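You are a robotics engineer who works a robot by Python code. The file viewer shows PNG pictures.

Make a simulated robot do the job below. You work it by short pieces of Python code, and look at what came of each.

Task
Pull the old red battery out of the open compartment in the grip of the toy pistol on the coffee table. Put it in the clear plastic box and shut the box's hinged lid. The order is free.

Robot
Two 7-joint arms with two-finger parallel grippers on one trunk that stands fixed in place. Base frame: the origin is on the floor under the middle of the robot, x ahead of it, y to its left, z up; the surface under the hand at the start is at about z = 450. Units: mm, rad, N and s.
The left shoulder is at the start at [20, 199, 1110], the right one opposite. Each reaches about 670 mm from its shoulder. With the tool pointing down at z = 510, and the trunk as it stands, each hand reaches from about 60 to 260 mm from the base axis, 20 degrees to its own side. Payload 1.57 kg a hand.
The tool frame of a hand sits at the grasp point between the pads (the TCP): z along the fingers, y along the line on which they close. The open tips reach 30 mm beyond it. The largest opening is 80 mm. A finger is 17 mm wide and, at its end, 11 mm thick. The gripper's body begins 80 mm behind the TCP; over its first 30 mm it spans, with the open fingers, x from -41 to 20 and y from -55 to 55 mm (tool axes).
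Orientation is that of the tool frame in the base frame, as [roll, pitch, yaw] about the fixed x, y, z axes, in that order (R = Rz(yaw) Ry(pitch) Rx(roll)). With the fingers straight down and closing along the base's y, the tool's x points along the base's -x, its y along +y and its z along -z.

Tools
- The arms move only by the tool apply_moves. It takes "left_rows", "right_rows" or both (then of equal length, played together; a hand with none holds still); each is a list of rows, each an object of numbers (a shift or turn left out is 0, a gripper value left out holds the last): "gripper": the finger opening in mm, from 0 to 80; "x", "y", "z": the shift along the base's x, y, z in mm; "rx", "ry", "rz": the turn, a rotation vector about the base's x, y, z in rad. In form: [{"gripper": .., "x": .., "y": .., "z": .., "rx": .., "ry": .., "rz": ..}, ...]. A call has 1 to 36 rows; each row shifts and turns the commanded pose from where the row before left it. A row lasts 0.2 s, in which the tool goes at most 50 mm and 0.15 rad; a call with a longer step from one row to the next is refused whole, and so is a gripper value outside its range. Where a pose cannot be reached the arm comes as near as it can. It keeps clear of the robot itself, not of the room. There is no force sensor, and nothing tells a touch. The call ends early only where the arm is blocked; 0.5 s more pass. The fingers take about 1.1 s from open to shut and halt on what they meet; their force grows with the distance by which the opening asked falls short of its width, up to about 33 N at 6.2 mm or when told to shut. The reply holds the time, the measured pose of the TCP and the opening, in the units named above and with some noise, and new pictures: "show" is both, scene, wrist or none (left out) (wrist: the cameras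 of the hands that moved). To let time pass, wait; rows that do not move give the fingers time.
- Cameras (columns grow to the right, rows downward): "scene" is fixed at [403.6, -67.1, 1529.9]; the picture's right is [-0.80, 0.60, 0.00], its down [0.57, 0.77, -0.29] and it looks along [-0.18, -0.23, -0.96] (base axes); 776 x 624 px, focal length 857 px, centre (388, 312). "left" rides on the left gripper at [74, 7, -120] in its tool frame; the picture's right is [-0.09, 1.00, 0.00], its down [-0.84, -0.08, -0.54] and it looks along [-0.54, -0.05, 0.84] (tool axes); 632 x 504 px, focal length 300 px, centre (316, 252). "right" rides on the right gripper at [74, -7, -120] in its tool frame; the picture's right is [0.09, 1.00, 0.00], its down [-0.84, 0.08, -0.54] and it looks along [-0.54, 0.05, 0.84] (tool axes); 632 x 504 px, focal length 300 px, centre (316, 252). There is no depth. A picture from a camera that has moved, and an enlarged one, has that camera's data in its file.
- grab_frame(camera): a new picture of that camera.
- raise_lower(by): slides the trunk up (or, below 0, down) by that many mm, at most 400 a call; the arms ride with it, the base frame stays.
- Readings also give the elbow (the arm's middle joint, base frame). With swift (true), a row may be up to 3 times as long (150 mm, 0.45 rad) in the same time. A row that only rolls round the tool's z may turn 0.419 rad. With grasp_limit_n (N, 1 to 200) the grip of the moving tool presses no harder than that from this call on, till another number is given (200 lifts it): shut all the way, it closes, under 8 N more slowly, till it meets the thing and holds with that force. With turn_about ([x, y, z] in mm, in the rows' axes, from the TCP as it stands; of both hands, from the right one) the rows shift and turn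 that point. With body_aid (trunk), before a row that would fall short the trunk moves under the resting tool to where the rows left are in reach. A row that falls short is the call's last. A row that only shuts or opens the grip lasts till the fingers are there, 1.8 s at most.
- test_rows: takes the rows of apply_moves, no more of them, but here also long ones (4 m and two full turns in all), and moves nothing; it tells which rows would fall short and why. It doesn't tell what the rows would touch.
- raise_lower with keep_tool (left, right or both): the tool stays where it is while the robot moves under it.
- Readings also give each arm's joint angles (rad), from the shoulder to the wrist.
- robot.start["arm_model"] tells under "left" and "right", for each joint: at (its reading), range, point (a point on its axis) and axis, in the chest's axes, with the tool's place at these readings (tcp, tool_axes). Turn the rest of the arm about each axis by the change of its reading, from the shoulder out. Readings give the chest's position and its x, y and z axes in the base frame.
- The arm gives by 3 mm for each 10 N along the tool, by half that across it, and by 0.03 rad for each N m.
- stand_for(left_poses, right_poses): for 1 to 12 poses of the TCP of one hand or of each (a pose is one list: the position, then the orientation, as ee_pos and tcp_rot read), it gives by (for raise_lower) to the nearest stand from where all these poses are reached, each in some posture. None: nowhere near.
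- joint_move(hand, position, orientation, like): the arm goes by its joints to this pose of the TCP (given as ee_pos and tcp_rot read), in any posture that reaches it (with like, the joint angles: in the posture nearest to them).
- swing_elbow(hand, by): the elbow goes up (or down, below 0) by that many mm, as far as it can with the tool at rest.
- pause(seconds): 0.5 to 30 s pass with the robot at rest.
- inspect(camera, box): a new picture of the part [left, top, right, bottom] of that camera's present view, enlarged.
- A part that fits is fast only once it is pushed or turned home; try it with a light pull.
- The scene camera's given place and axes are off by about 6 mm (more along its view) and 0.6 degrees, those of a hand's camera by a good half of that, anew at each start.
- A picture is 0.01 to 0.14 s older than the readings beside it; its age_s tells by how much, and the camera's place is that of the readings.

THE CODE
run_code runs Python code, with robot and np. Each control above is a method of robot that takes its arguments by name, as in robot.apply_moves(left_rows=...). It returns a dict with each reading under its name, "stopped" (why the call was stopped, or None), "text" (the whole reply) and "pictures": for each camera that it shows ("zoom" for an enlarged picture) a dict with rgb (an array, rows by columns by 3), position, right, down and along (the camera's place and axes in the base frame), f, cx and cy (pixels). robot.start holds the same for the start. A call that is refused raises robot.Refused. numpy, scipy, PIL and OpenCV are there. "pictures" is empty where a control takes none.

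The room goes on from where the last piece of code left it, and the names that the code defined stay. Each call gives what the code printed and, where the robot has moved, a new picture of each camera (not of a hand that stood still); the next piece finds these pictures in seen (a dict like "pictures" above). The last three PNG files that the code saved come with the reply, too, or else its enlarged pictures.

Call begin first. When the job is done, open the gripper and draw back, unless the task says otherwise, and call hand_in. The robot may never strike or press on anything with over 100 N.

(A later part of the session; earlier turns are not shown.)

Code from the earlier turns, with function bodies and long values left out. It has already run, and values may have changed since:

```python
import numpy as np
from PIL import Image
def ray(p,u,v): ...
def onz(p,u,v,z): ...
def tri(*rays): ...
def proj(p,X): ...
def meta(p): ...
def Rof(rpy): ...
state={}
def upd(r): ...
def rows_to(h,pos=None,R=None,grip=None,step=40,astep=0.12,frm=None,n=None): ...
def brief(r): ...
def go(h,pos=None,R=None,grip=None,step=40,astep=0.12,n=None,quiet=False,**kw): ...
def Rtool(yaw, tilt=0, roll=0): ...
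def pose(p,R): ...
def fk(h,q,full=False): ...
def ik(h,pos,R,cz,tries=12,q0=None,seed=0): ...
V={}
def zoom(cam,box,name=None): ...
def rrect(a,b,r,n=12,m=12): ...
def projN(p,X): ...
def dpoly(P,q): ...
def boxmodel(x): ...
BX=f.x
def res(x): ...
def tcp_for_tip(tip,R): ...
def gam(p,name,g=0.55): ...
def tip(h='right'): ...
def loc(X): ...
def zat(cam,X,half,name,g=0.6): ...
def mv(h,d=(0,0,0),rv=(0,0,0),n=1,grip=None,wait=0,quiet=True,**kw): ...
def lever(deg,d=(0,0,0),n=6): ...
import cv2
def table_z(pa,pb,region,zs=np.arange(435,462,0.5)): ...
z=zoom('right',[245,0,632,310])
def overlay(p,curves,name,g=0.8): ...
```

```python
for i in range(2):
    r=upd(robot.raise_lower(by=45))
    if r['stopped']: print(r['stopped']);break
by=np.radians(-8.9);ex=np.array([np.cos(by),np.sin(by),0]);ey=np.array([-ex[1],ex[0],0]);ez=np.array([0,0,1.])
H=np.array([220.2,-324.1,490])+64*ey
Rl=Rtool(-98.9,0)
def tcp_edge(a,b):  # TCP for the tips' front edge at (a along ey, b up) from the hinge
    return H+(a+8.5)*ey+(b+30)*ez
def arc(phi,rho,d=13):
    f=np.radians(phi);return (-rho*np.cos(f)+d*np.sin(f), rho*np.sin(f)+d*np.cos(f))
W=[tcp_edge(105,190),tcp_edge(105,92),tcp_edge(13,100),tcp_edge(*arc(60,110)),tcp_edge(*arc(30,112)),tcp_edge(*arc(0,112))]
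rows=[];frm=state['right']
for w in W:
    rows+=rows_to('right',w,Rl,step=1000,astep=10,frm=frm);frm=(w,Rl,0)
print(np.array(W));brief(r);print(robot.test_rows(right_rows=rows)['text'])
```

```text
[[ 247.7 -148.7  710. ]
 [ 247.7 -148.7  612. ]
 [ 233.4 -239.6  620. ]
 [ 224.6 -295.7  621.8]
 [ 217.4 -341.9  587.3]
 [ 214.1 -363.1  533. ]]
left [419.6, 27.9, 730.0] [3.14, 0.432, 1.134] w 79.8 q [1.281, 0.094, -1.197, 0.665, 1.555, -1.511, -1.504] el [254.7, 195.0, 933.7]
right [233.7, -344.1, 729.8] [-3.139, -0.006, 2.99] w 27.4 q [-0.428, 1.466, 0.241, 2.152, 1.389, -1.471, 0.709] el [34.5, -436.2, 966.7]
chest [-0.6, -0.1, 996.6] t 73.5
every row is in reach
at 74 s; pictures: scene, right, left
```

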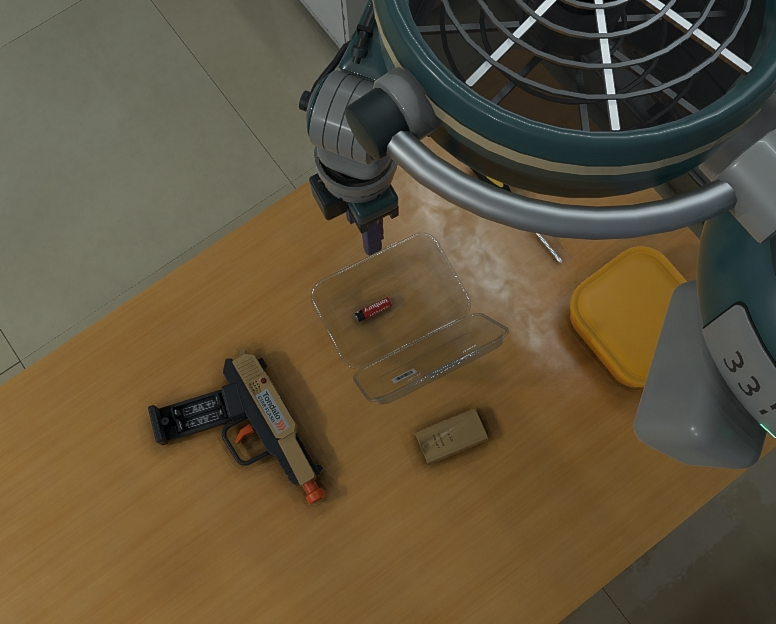

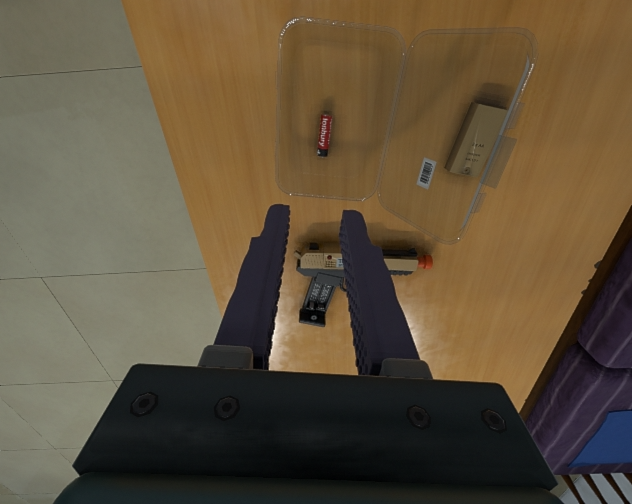

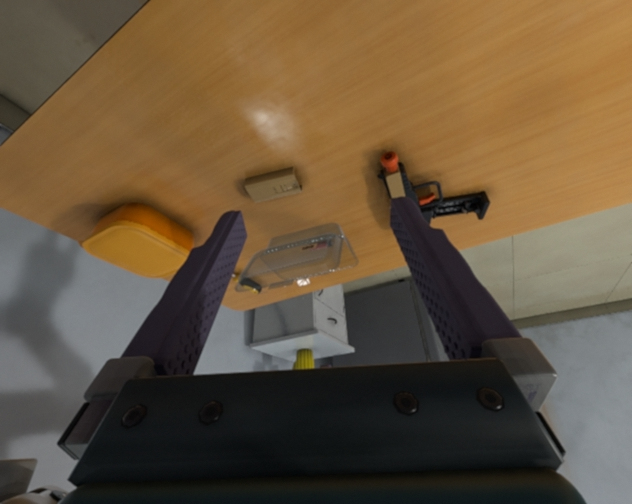

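```python
r=go('right',W[0],Rl,grip=58,step=25,astep=0.12)
if not r['stopped']:
    r=go('right',tcp_edge(108,92),Rl,step=15)
zat('left',[240,-220,560],75,'b',0.8)
```

```text
left [419.8, 27.6, 730.5] [3.14, 0.431, 1.135] w 79.8 q [1.286, 0.096, -1.196, 0.668, 1.557, -1.518, -1.501] el [252.6, 198.2, 936.5]
right [250.1, -147.8, 712.6] [3.139, 0.008, 1.408] w 57.8 q [0.719, 0.71, -0.948, 2.25, 1.063, -1.934, 2.978] el [156.9, -339.4, 855.4]
chest [0.2, -0.0, 993.2] t 77.4
left [420.0, 26.8, 729.0] [3.14, 0.431, 1.135] w 79.8 q [1.286, 0.096, -1.196, 0.668, 1.557, -1.518, -1.499] el [249.4, 198.0, 936.7]
right [246.1, -143.5, 609.5] [-3.14, -0.001, 1.419] w 57.8 q [0.538, 0.702, -1.11, 2.014, 0.785, -1.607, 2.833] el [129.7, -335.8, 830.9]
chest [0.2, 0.1, 993.1] t 79.3
at 79 s; pictures: scene, right, b.png
```

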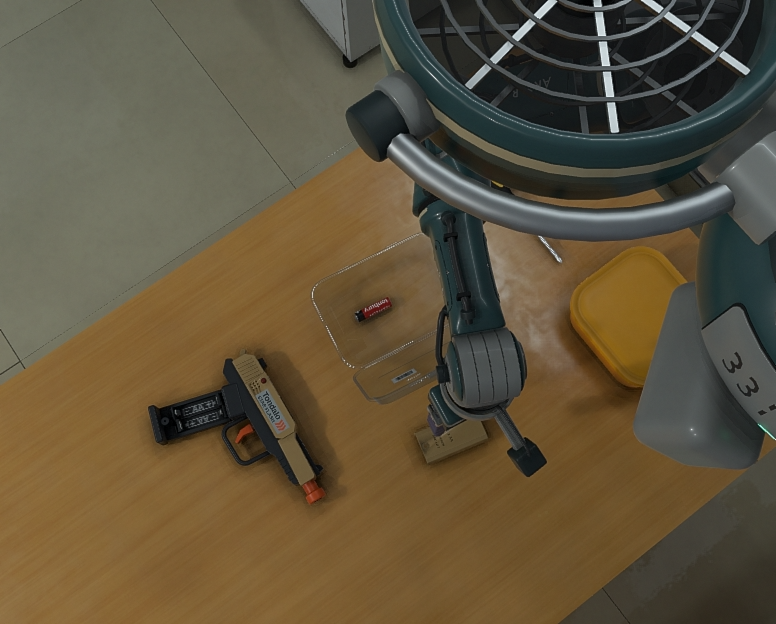

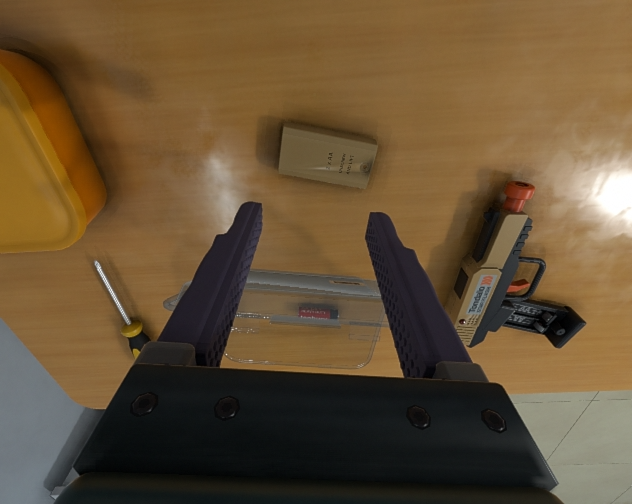

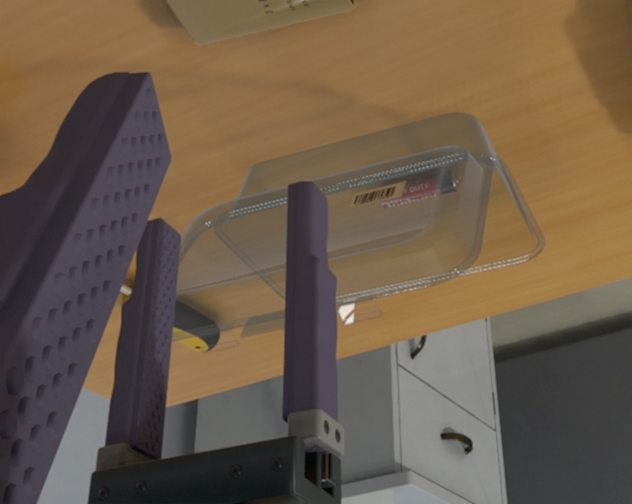

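```python
def edge():
    d=state['right'][0]-H;return np.array([d@ex,d@ey-8.5,d[2]-30])
r=go('right',tcp_edge(45,98),Rl,step=6,quiet=True);print(edge())
zat('left',[240,-240,550],65,'b',0.8);zoom('scene',[295,220,525,415],'c')
```

```text
[ 0.8 42.9 97.6]
at 82 s; pictures: scene, right, b.png, c.png
```

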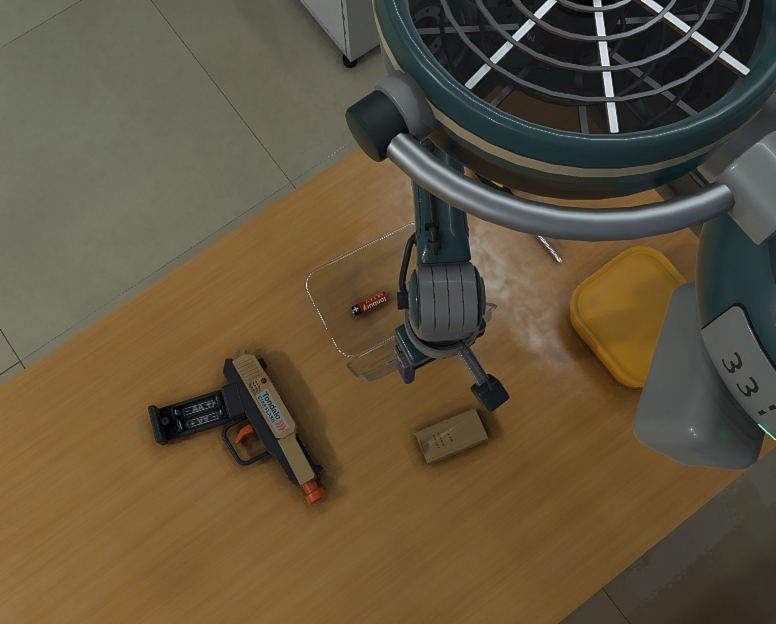

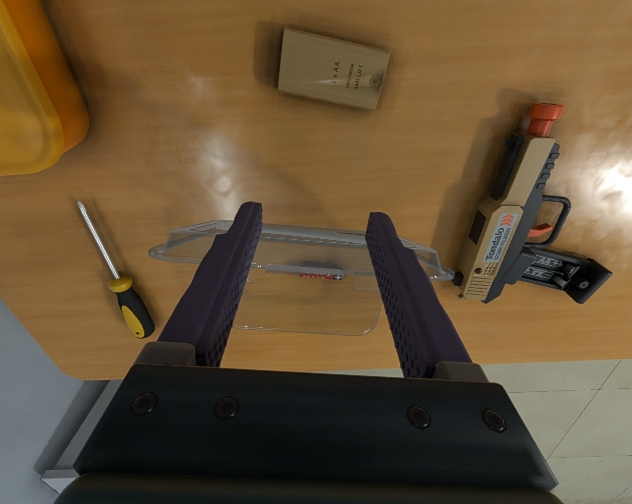

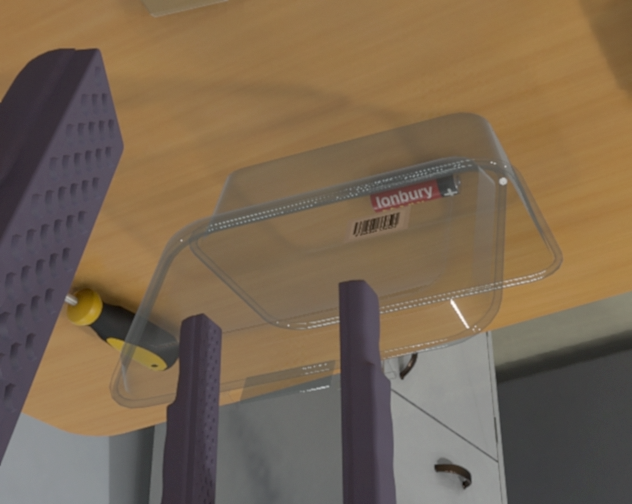

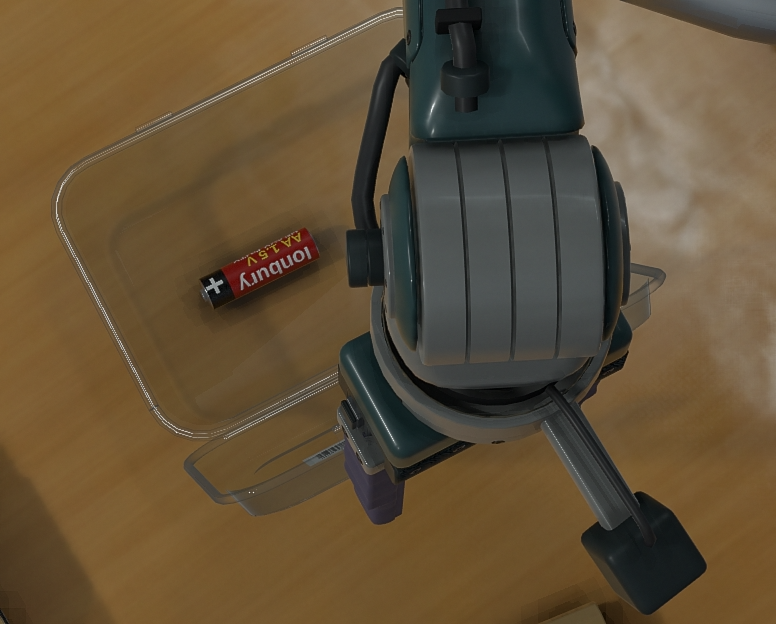

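```python
H=H-17.5*ey
def arcmove(rho,a0,a1,n,extra_z=0):
    A=np.radians(np.linspace(a0,a1,n+1));Pn=np.array([-rho*np.cos(a)*ey+rho*np.sin(a)*ez for a in A]);D=np.diff(Pn,axis=0)+ez*extra_z/n
    r=upd(robot.apply_moves(right_rows=[dict(x=float(d[0]),y=float(d[1]),z=float(d[2])) for d in D]+[dict(x=0.0)]))
    if r['stopped']: brief(r)
    print(edge())
arcmove(121,120,112,14,extra_z=0.5)
zat('left',[240,-240,550],65,'b',0.8);zoom('scene',[295,220,525,415],'c')
```

```text
[ -1.1  44.3 107. ]
at 85 s; pictures: scene, right, b.png, c.png
```

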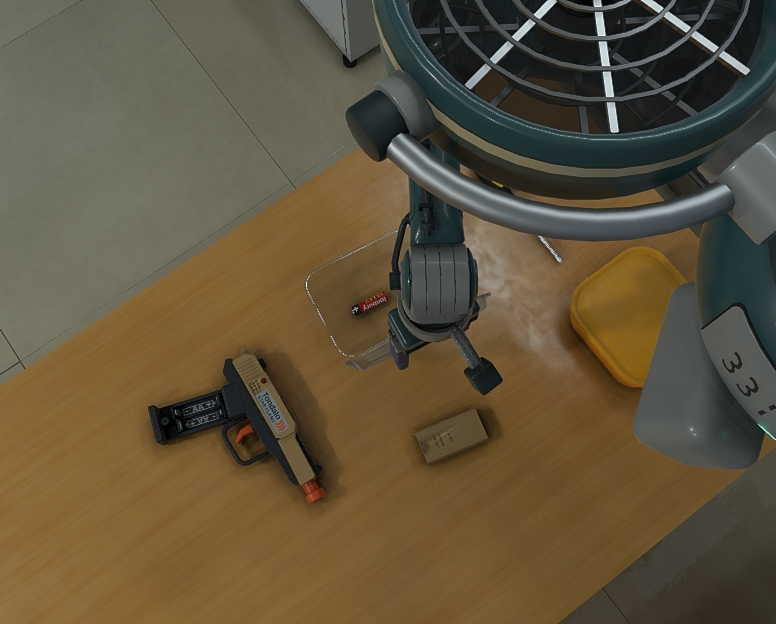

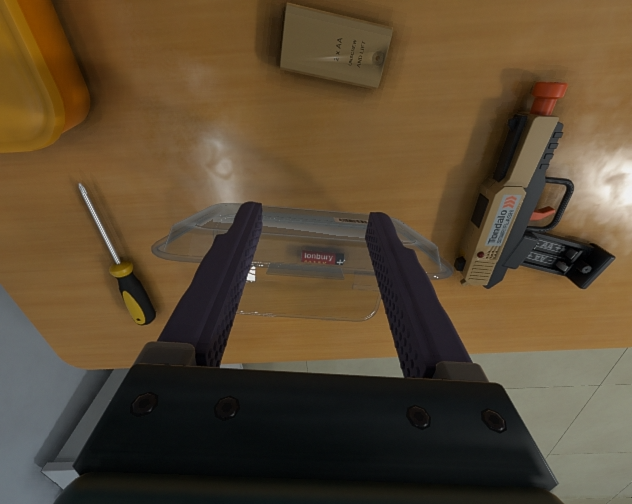

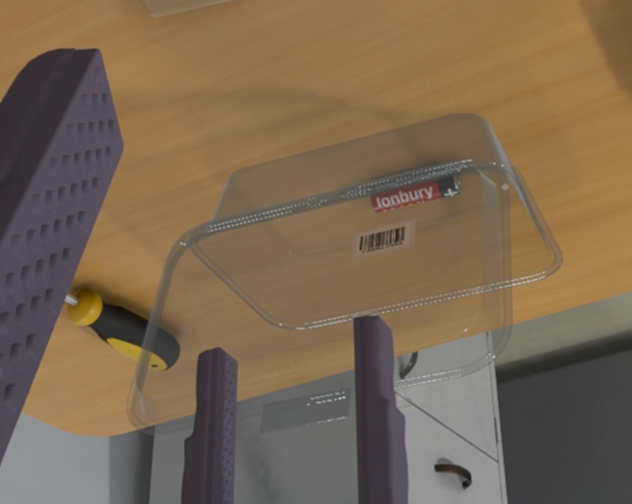

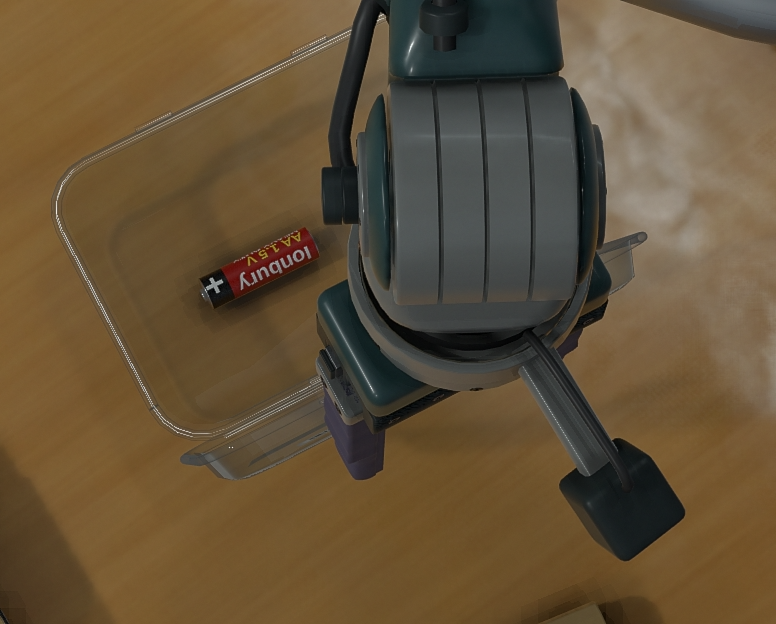

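```python
def pathmove(pts,step=1.6):
    e=edge()[1:];rows=[]
    for p in pts:
        p=np.array(p,float);n=max(1,int(round(np.linalg.norm(p-e)/step)));d=((p-e)[0]*ey+(p-e)[1]*ez)/n
        rows+=[dict(x=float(d[0]),y=float(d[1]),z=float(d[2])) for _ in range(n)];e=p
    for i in range(0,len(rows),36):
        r=upd(robot.apply_moves(right_rows=rows[i:i+36]))
        if r['stopped']: brief(r);break
    print(edge())
def pol(rho,a): return (-rho*np.cos(np.radians(a)),rho*np.sin(np.radians(a)))
pathmove([pol(115,106),pol(114.5,100),pol(113.5,94),pol(112.5,88)],1.5)
zat('left',[240,-270,550],65,'b',0.8);zoom('scene',[295,220,525,415],'c')
```

```text
[  0.7  -3.9 113. ]
at 92 s; pictures: scene, right, b.png, c.png
```

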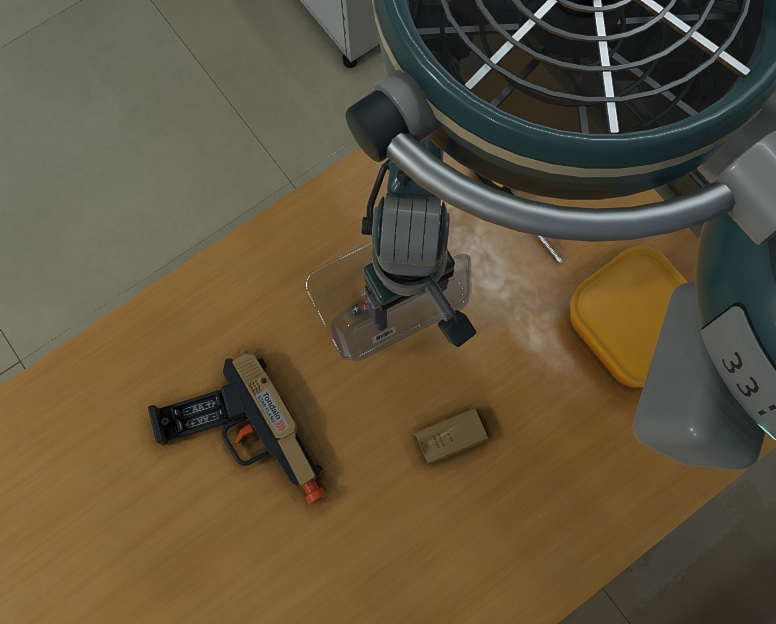

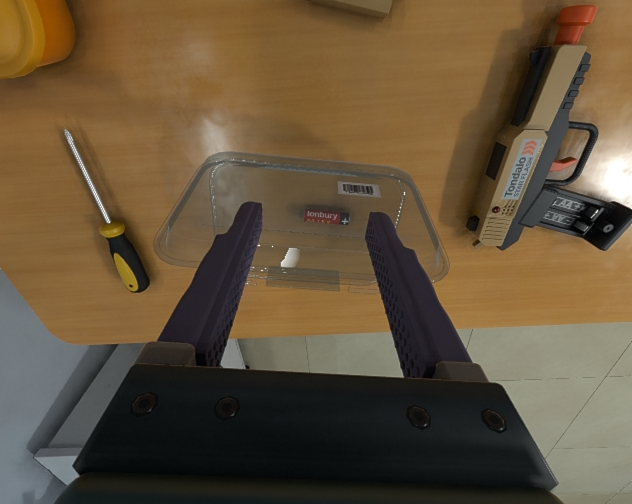

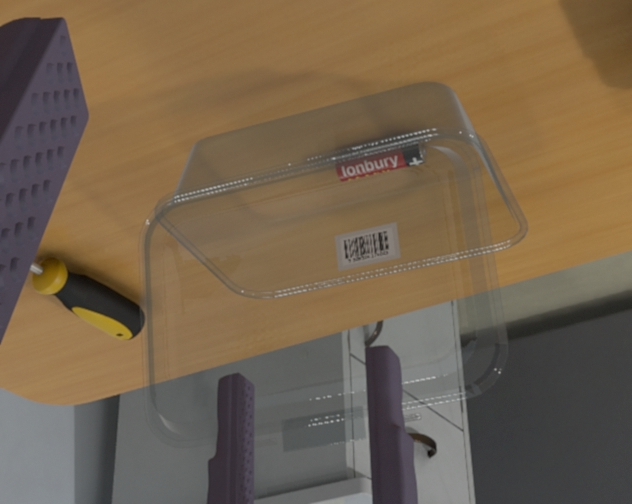

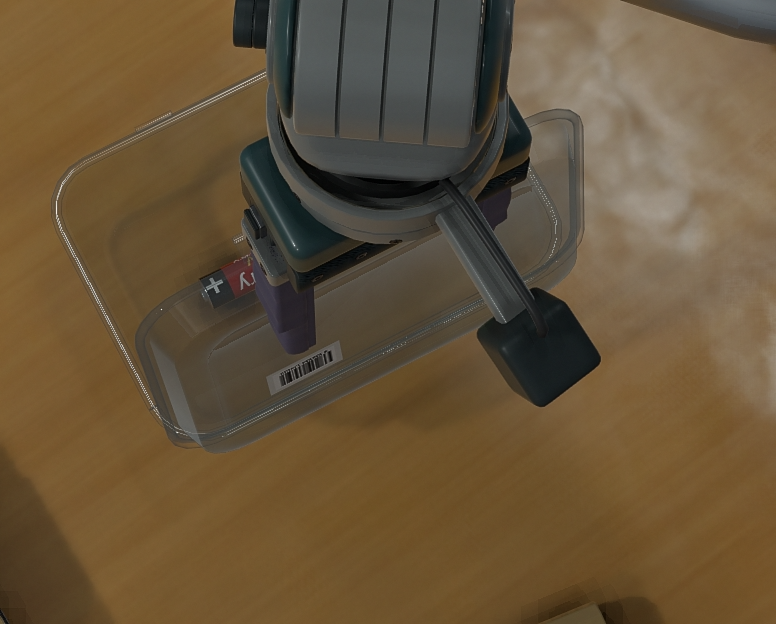

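```python
pathmove([pol(111.5,80),pol(110.5,72),pol(110,64),pol(110,56),pol(110,48),pol(110,40),pol(110,32)],3.0)
zat('left',[230,-320,520],55,'b',0.8);zoom('scene',[295,220,525,415],'c')
```

```text
[  1.5 -93.1  58.6]
at 100 s; pictures: scene, right, b.png, c.png
```

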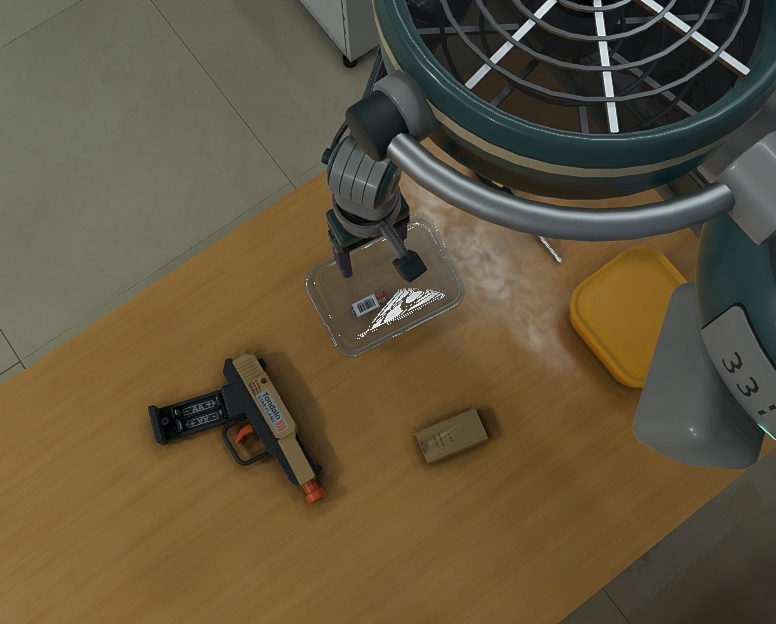

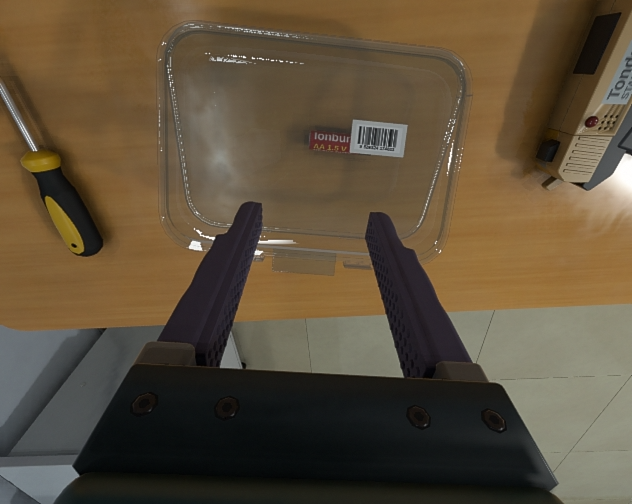

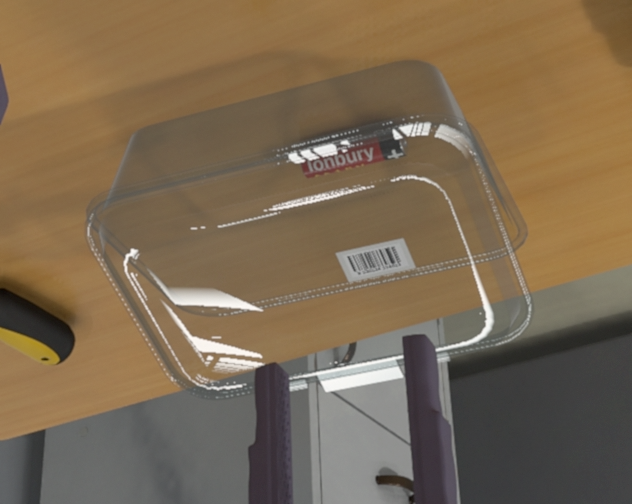

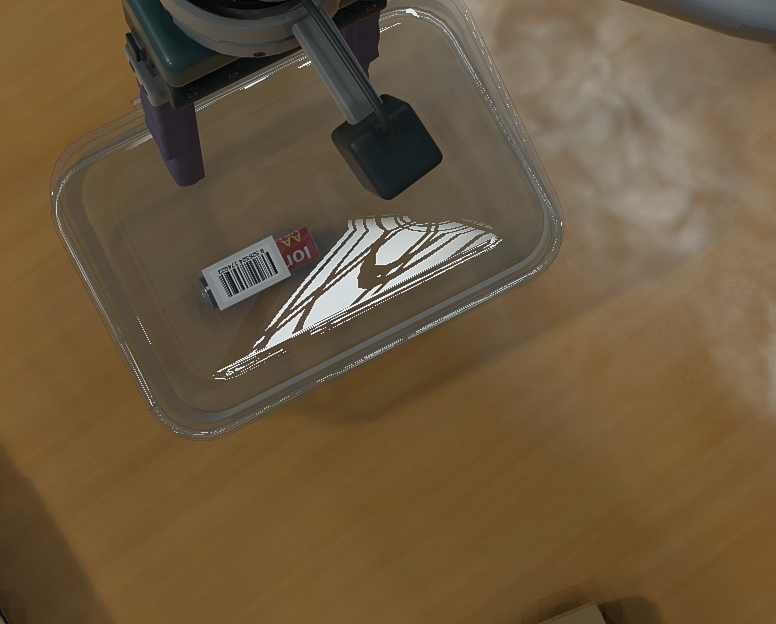

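```python
pathmove([pol(110,26),pol(110,20),pol(110,13)],2.5)
mv('right',wait=1);print(edge())
zat('left',[230,-330,495],48,'b',0.8);zoom('right',[150,120,480,330],'a')
```

```text
[   1.5 -108.9   25. ]
[   1.5 -108.9   25. ]
at 104 s; pictures: scene, right, b.png, a.png
```

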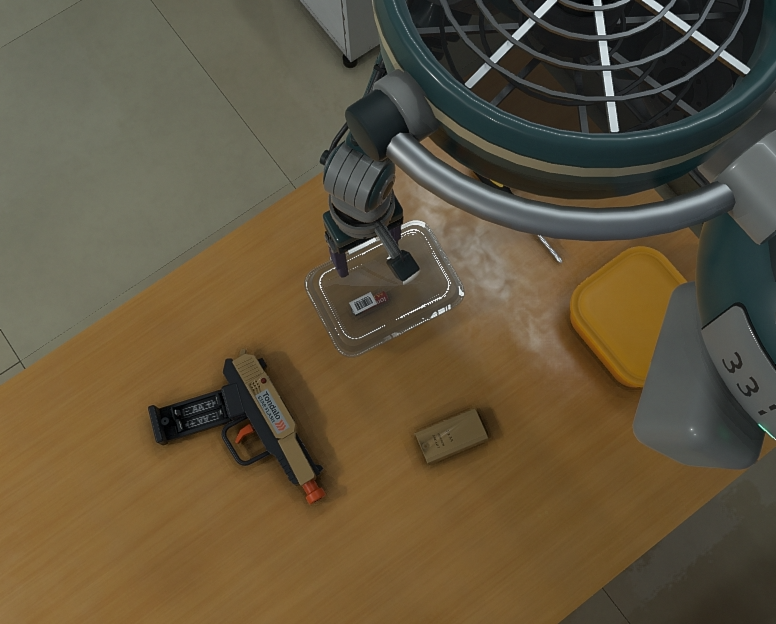

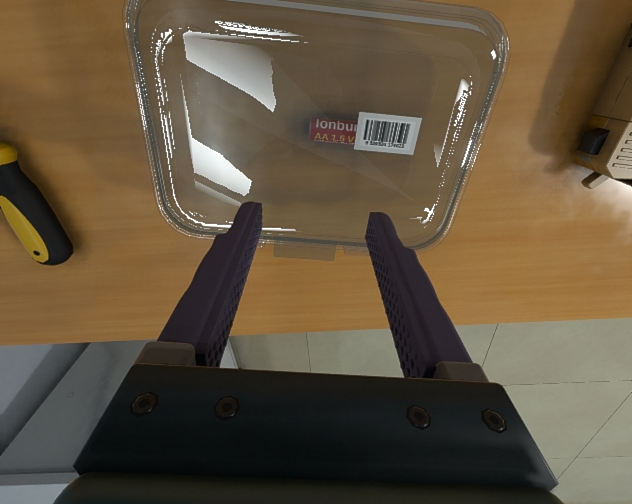

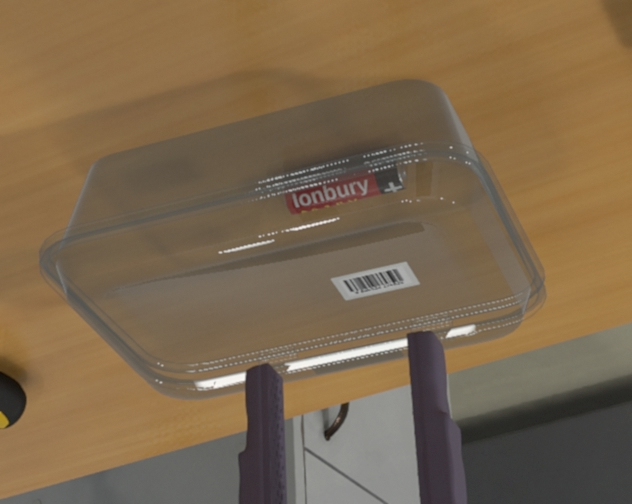

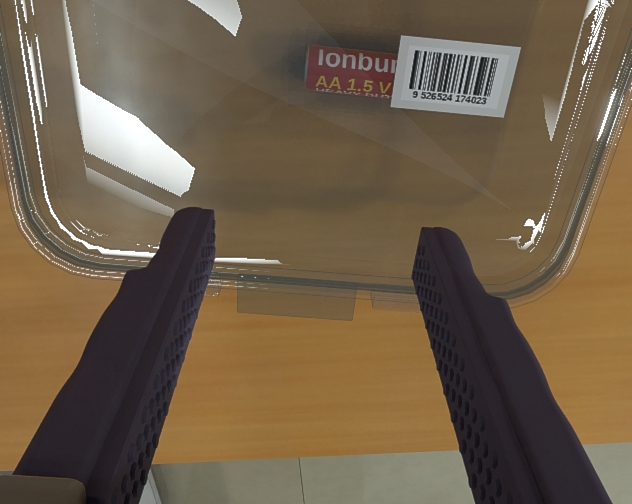

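```python
z0=edge()[2];cmd=z0
for i in range(16):
    r=mv('right',[0,0,-1.5],wait=1);cmd-=1.5;e=edge()
    print(round(cmd,1),e,'lag',round(e[2]-cmd,1),r['right_tcp_rot'],r['chest position'])
    if r['stopped'] or e[2]-cmd>4.5: break
zat('left',[230,-330,495],48,'b',0.8);zoom('right',[150,120,480,330],'a')
```

```text
23.5 [   1.3 -106.8   23.5] lag 0.0 [3.141, -0.001, 1.419] [-0.4, -0.6, 993.4]
22.0 [   1.6 -109.2   23.8] lag 1.8 [3.141, -0.001, 1.419] [-0.3, -0.5, 993.3]
20.5 [   1.3 -108.1   21.1] lag 0.6 [3.141, -0.001, 1.419] [-0.4, -0.5, 993.3]
19.0 [   1.1 -109.5   19.9] lag 0.9 [3.141, -0.003, 1.419] [-0.4, -0.7, 993.4]
17.5 [   1.1 -109.5   19.9] lag 2.4 [3.141, -0.003, 1.419] [-0.4, -0.7, 993.4]
16.0 [   1.1 -109.5   19.8] lag 3.8 [-3.14, -0.001, 1.419] [-0.6, -1.0, 993.4]
14.5 [   1.2 -109.5   19.7] lag 5.2 [-3.14, -0.003, 1.419] [0.1, 0.1, 994.8]
at 107 s; pictures: scene, right, b.png, a.png
```

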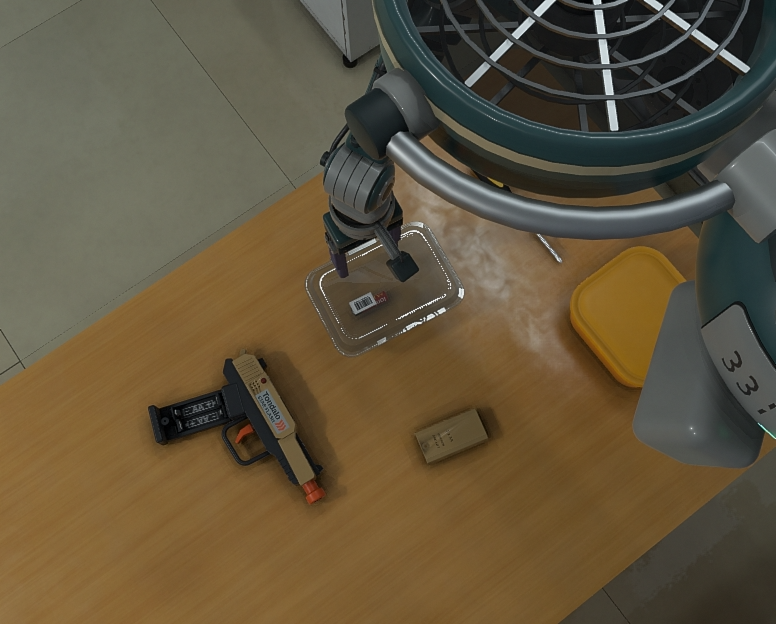

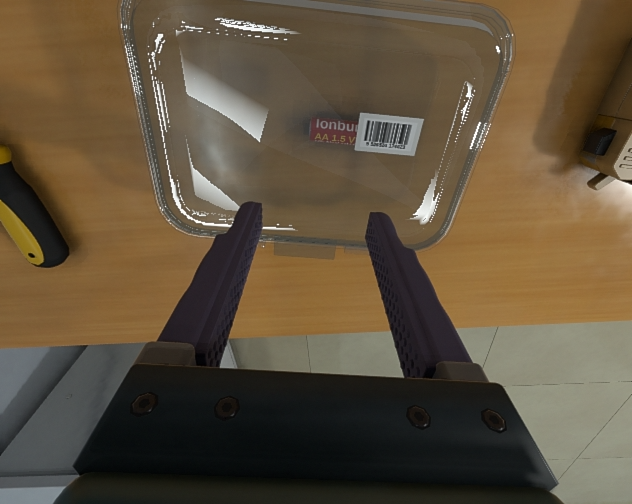

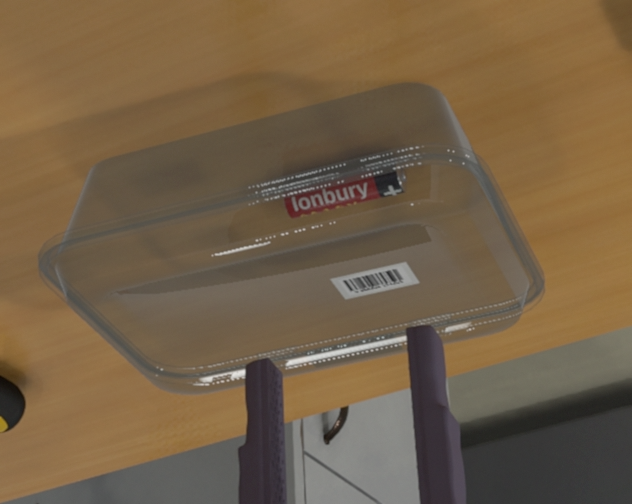

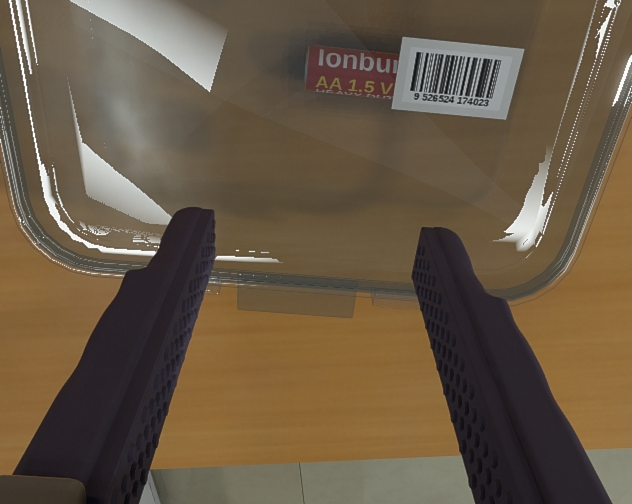

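```python
for i in range(2):
    r=mv('right',[0,0,-1.5],wait=2);cmd-=1.5;e=edge()
    print(round(cmd,1),e,'lag',round(e[2]-cmd,1),r['right_tcp_rot'],r['chest position'])
zat('left',[230,-330,495],48,'b',0.8)
mv('right',[0,0,14],n=5);print(edge())
mv('right',[0,0,50],n=3);print(edge())
zat('left',[230,-330,495],48,'c',0.8)
```

```text
13.0 [   1.3 -109.7   19.7] lag 6.7 [-3.141, -0.005, 1.419] [0.2, 0.2, 994.7]
11.5 [   1.3 -109.8   19.6] lag 8.1 [-3.141, -0.005, 1.419] [0.2, -0.0, 994.8]
[   1.4 -108.7   25.6]
[   1.8 -107.7   75. ]
at 111 s; pictures: scene, right, b.png, c.png
```

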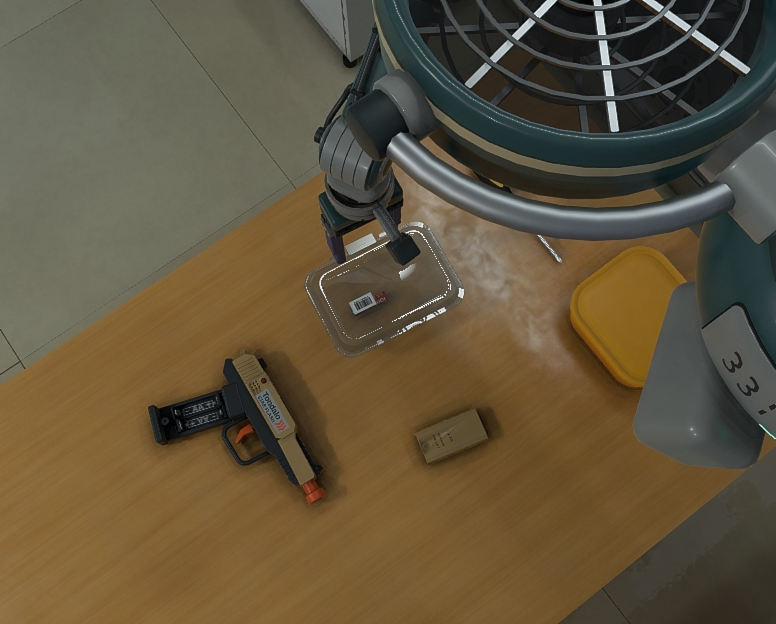

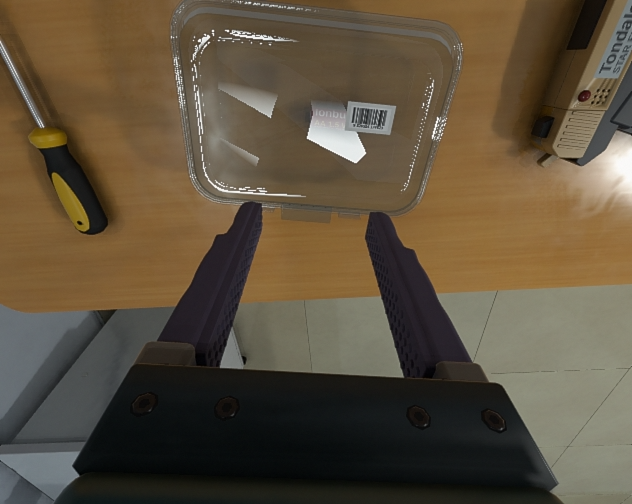

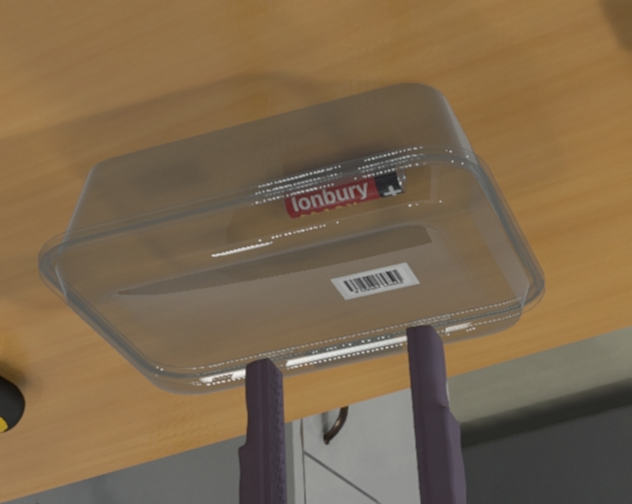

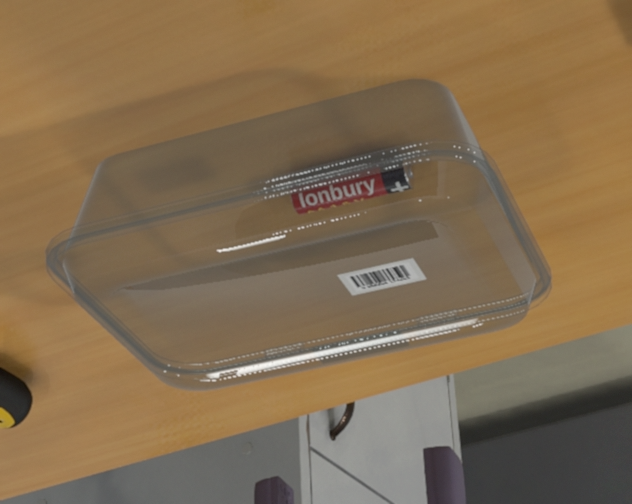

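```python
gam(zoom('right',[320,130,460,240]),'a',0.8)
r=go('right',tcp_edge(-36,45),Rl,step=20,quiet=True)
r=go('right',tcp_edge(-36,24),Rl,step=6,quiet=True);mv('right',wait=1)
cmd=edge()[2];print(edge())
for i in range(9):
    r=mv('right',[0,0,-1.2],wait=1);cmd-=1.2;e=edge()
    print(round(cmd,1),e,'lag',round(e[2]-cmd,1))
    if r['stopped'] or e[2]-cmd>2.6: break
mv('right',[0,0,12],n=3);mv('right',[0,0,70],n=4);print(edge())
```

```text
[  1.5 -36.9  24.1]
22.9 [  1.1 -36.5  23.1] lag 0.2
21.7 [  1.2 -38.4  21.9] lag 0.2
20.5 [  1.4 -37.4  21.1] lag 0.6
19.3 [  1.7 -38.1  20.7] lag 1.4
18.1 [  1.6 -38.2  20.6] lag 2.5
16.9 [  1.7 -38.2  20.6] lag 3.7
[  1.6 -35.7  99.9]
at 119 s; pictures: scene, right, a.png
```

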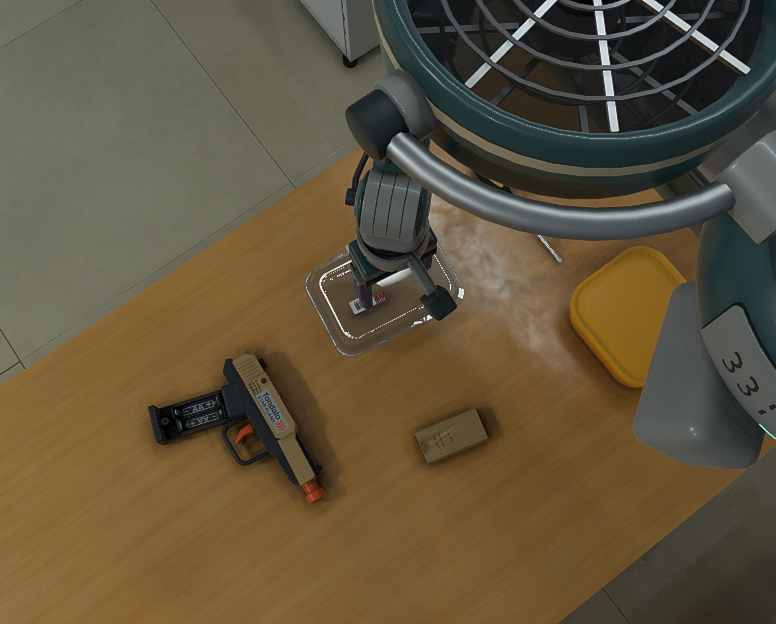

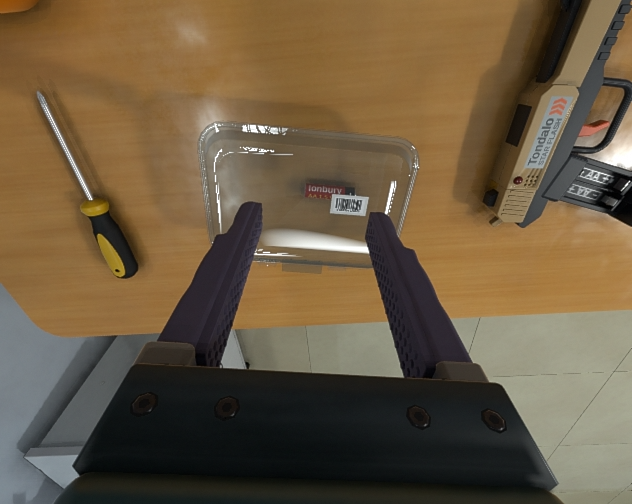

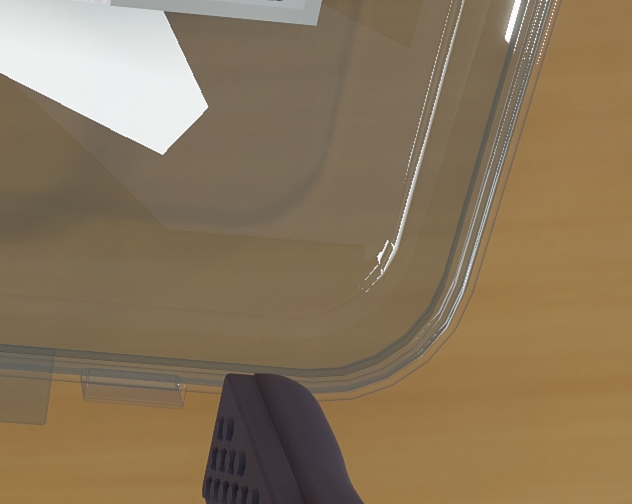

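```python
r=go('right',[330,-400,720],Rtool(-40,0),grip=80,step=25,quiet=True)
r=go('left',[400,170,780],Rtool(-60,20),step=30,quiet=True)
for i in range(2):
    r=upd(robot.raise_lower(by=45))
    if r['stopped']: print(r['stopped']);break
r=upd(robot.pause(seconds=2));brief(r)
zoom('scene',[285,200,485,370],'a');zoom('scene',[130,340,340,510],'b')
```

```text
left [400.5, 168.0, 870.9] [-3.138, 0.354, 2.091] w 79.8 q [1.208, 0.845, -1.131, 1.674, 1.45, -1.417, -0.293] el [188.5, 362.7, 1032.8]
right [328.8, -400.3, 809.1] [3.141, -0.001, 2.441] w 79.7 q [0.82, 1.208, -0.838, 1.48, 1.328, -1.562, 0.88] el [109.4, -416.0, 1025.0]
chest [-0.7, 0.3, 1085.7] t 128.5
at 128 s; pictures: scene, right, left, a.png, b.png
```

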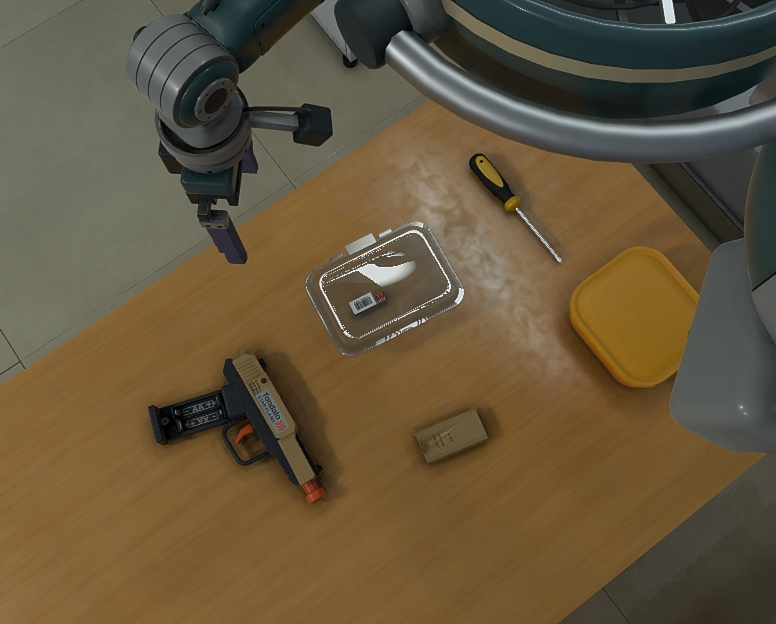

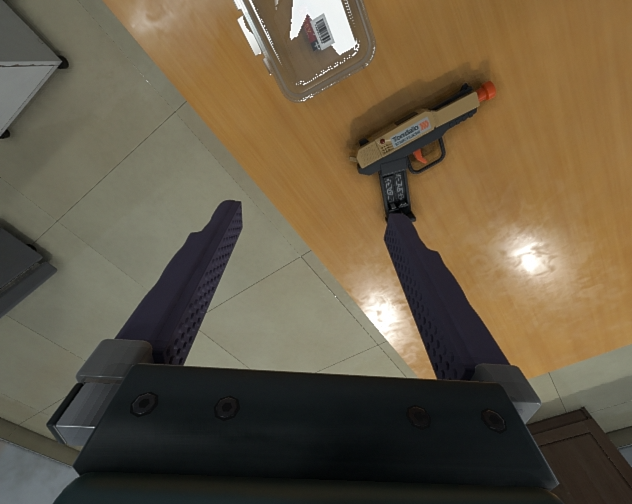

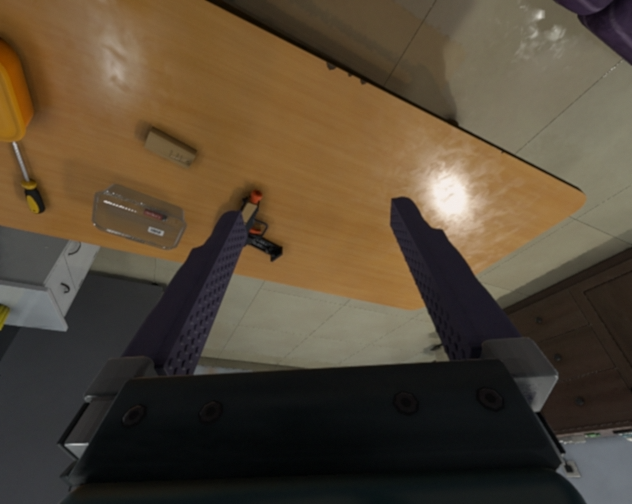

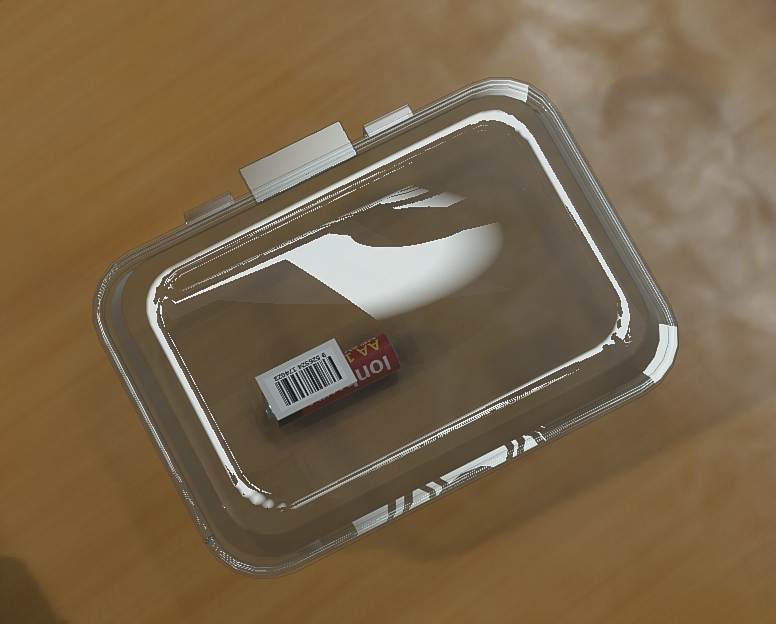

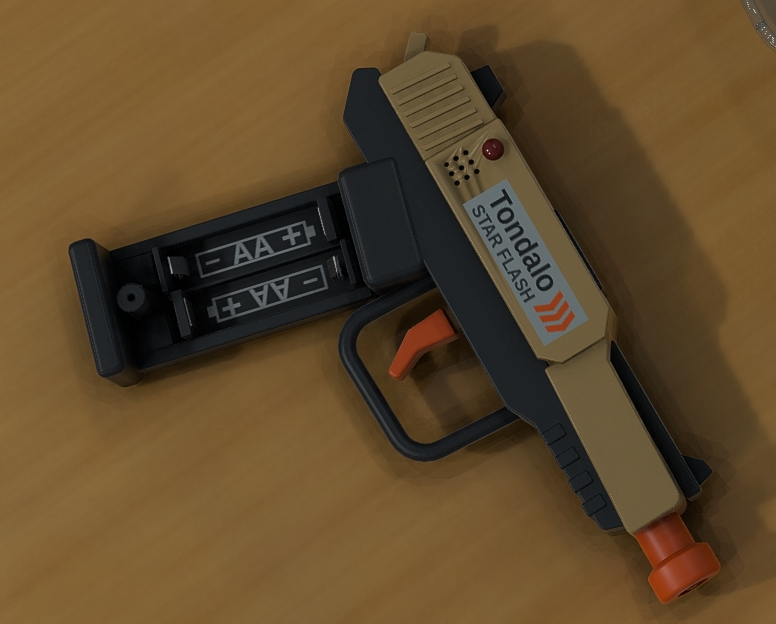

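Request:
hand_in()

```text
Handed in.
```

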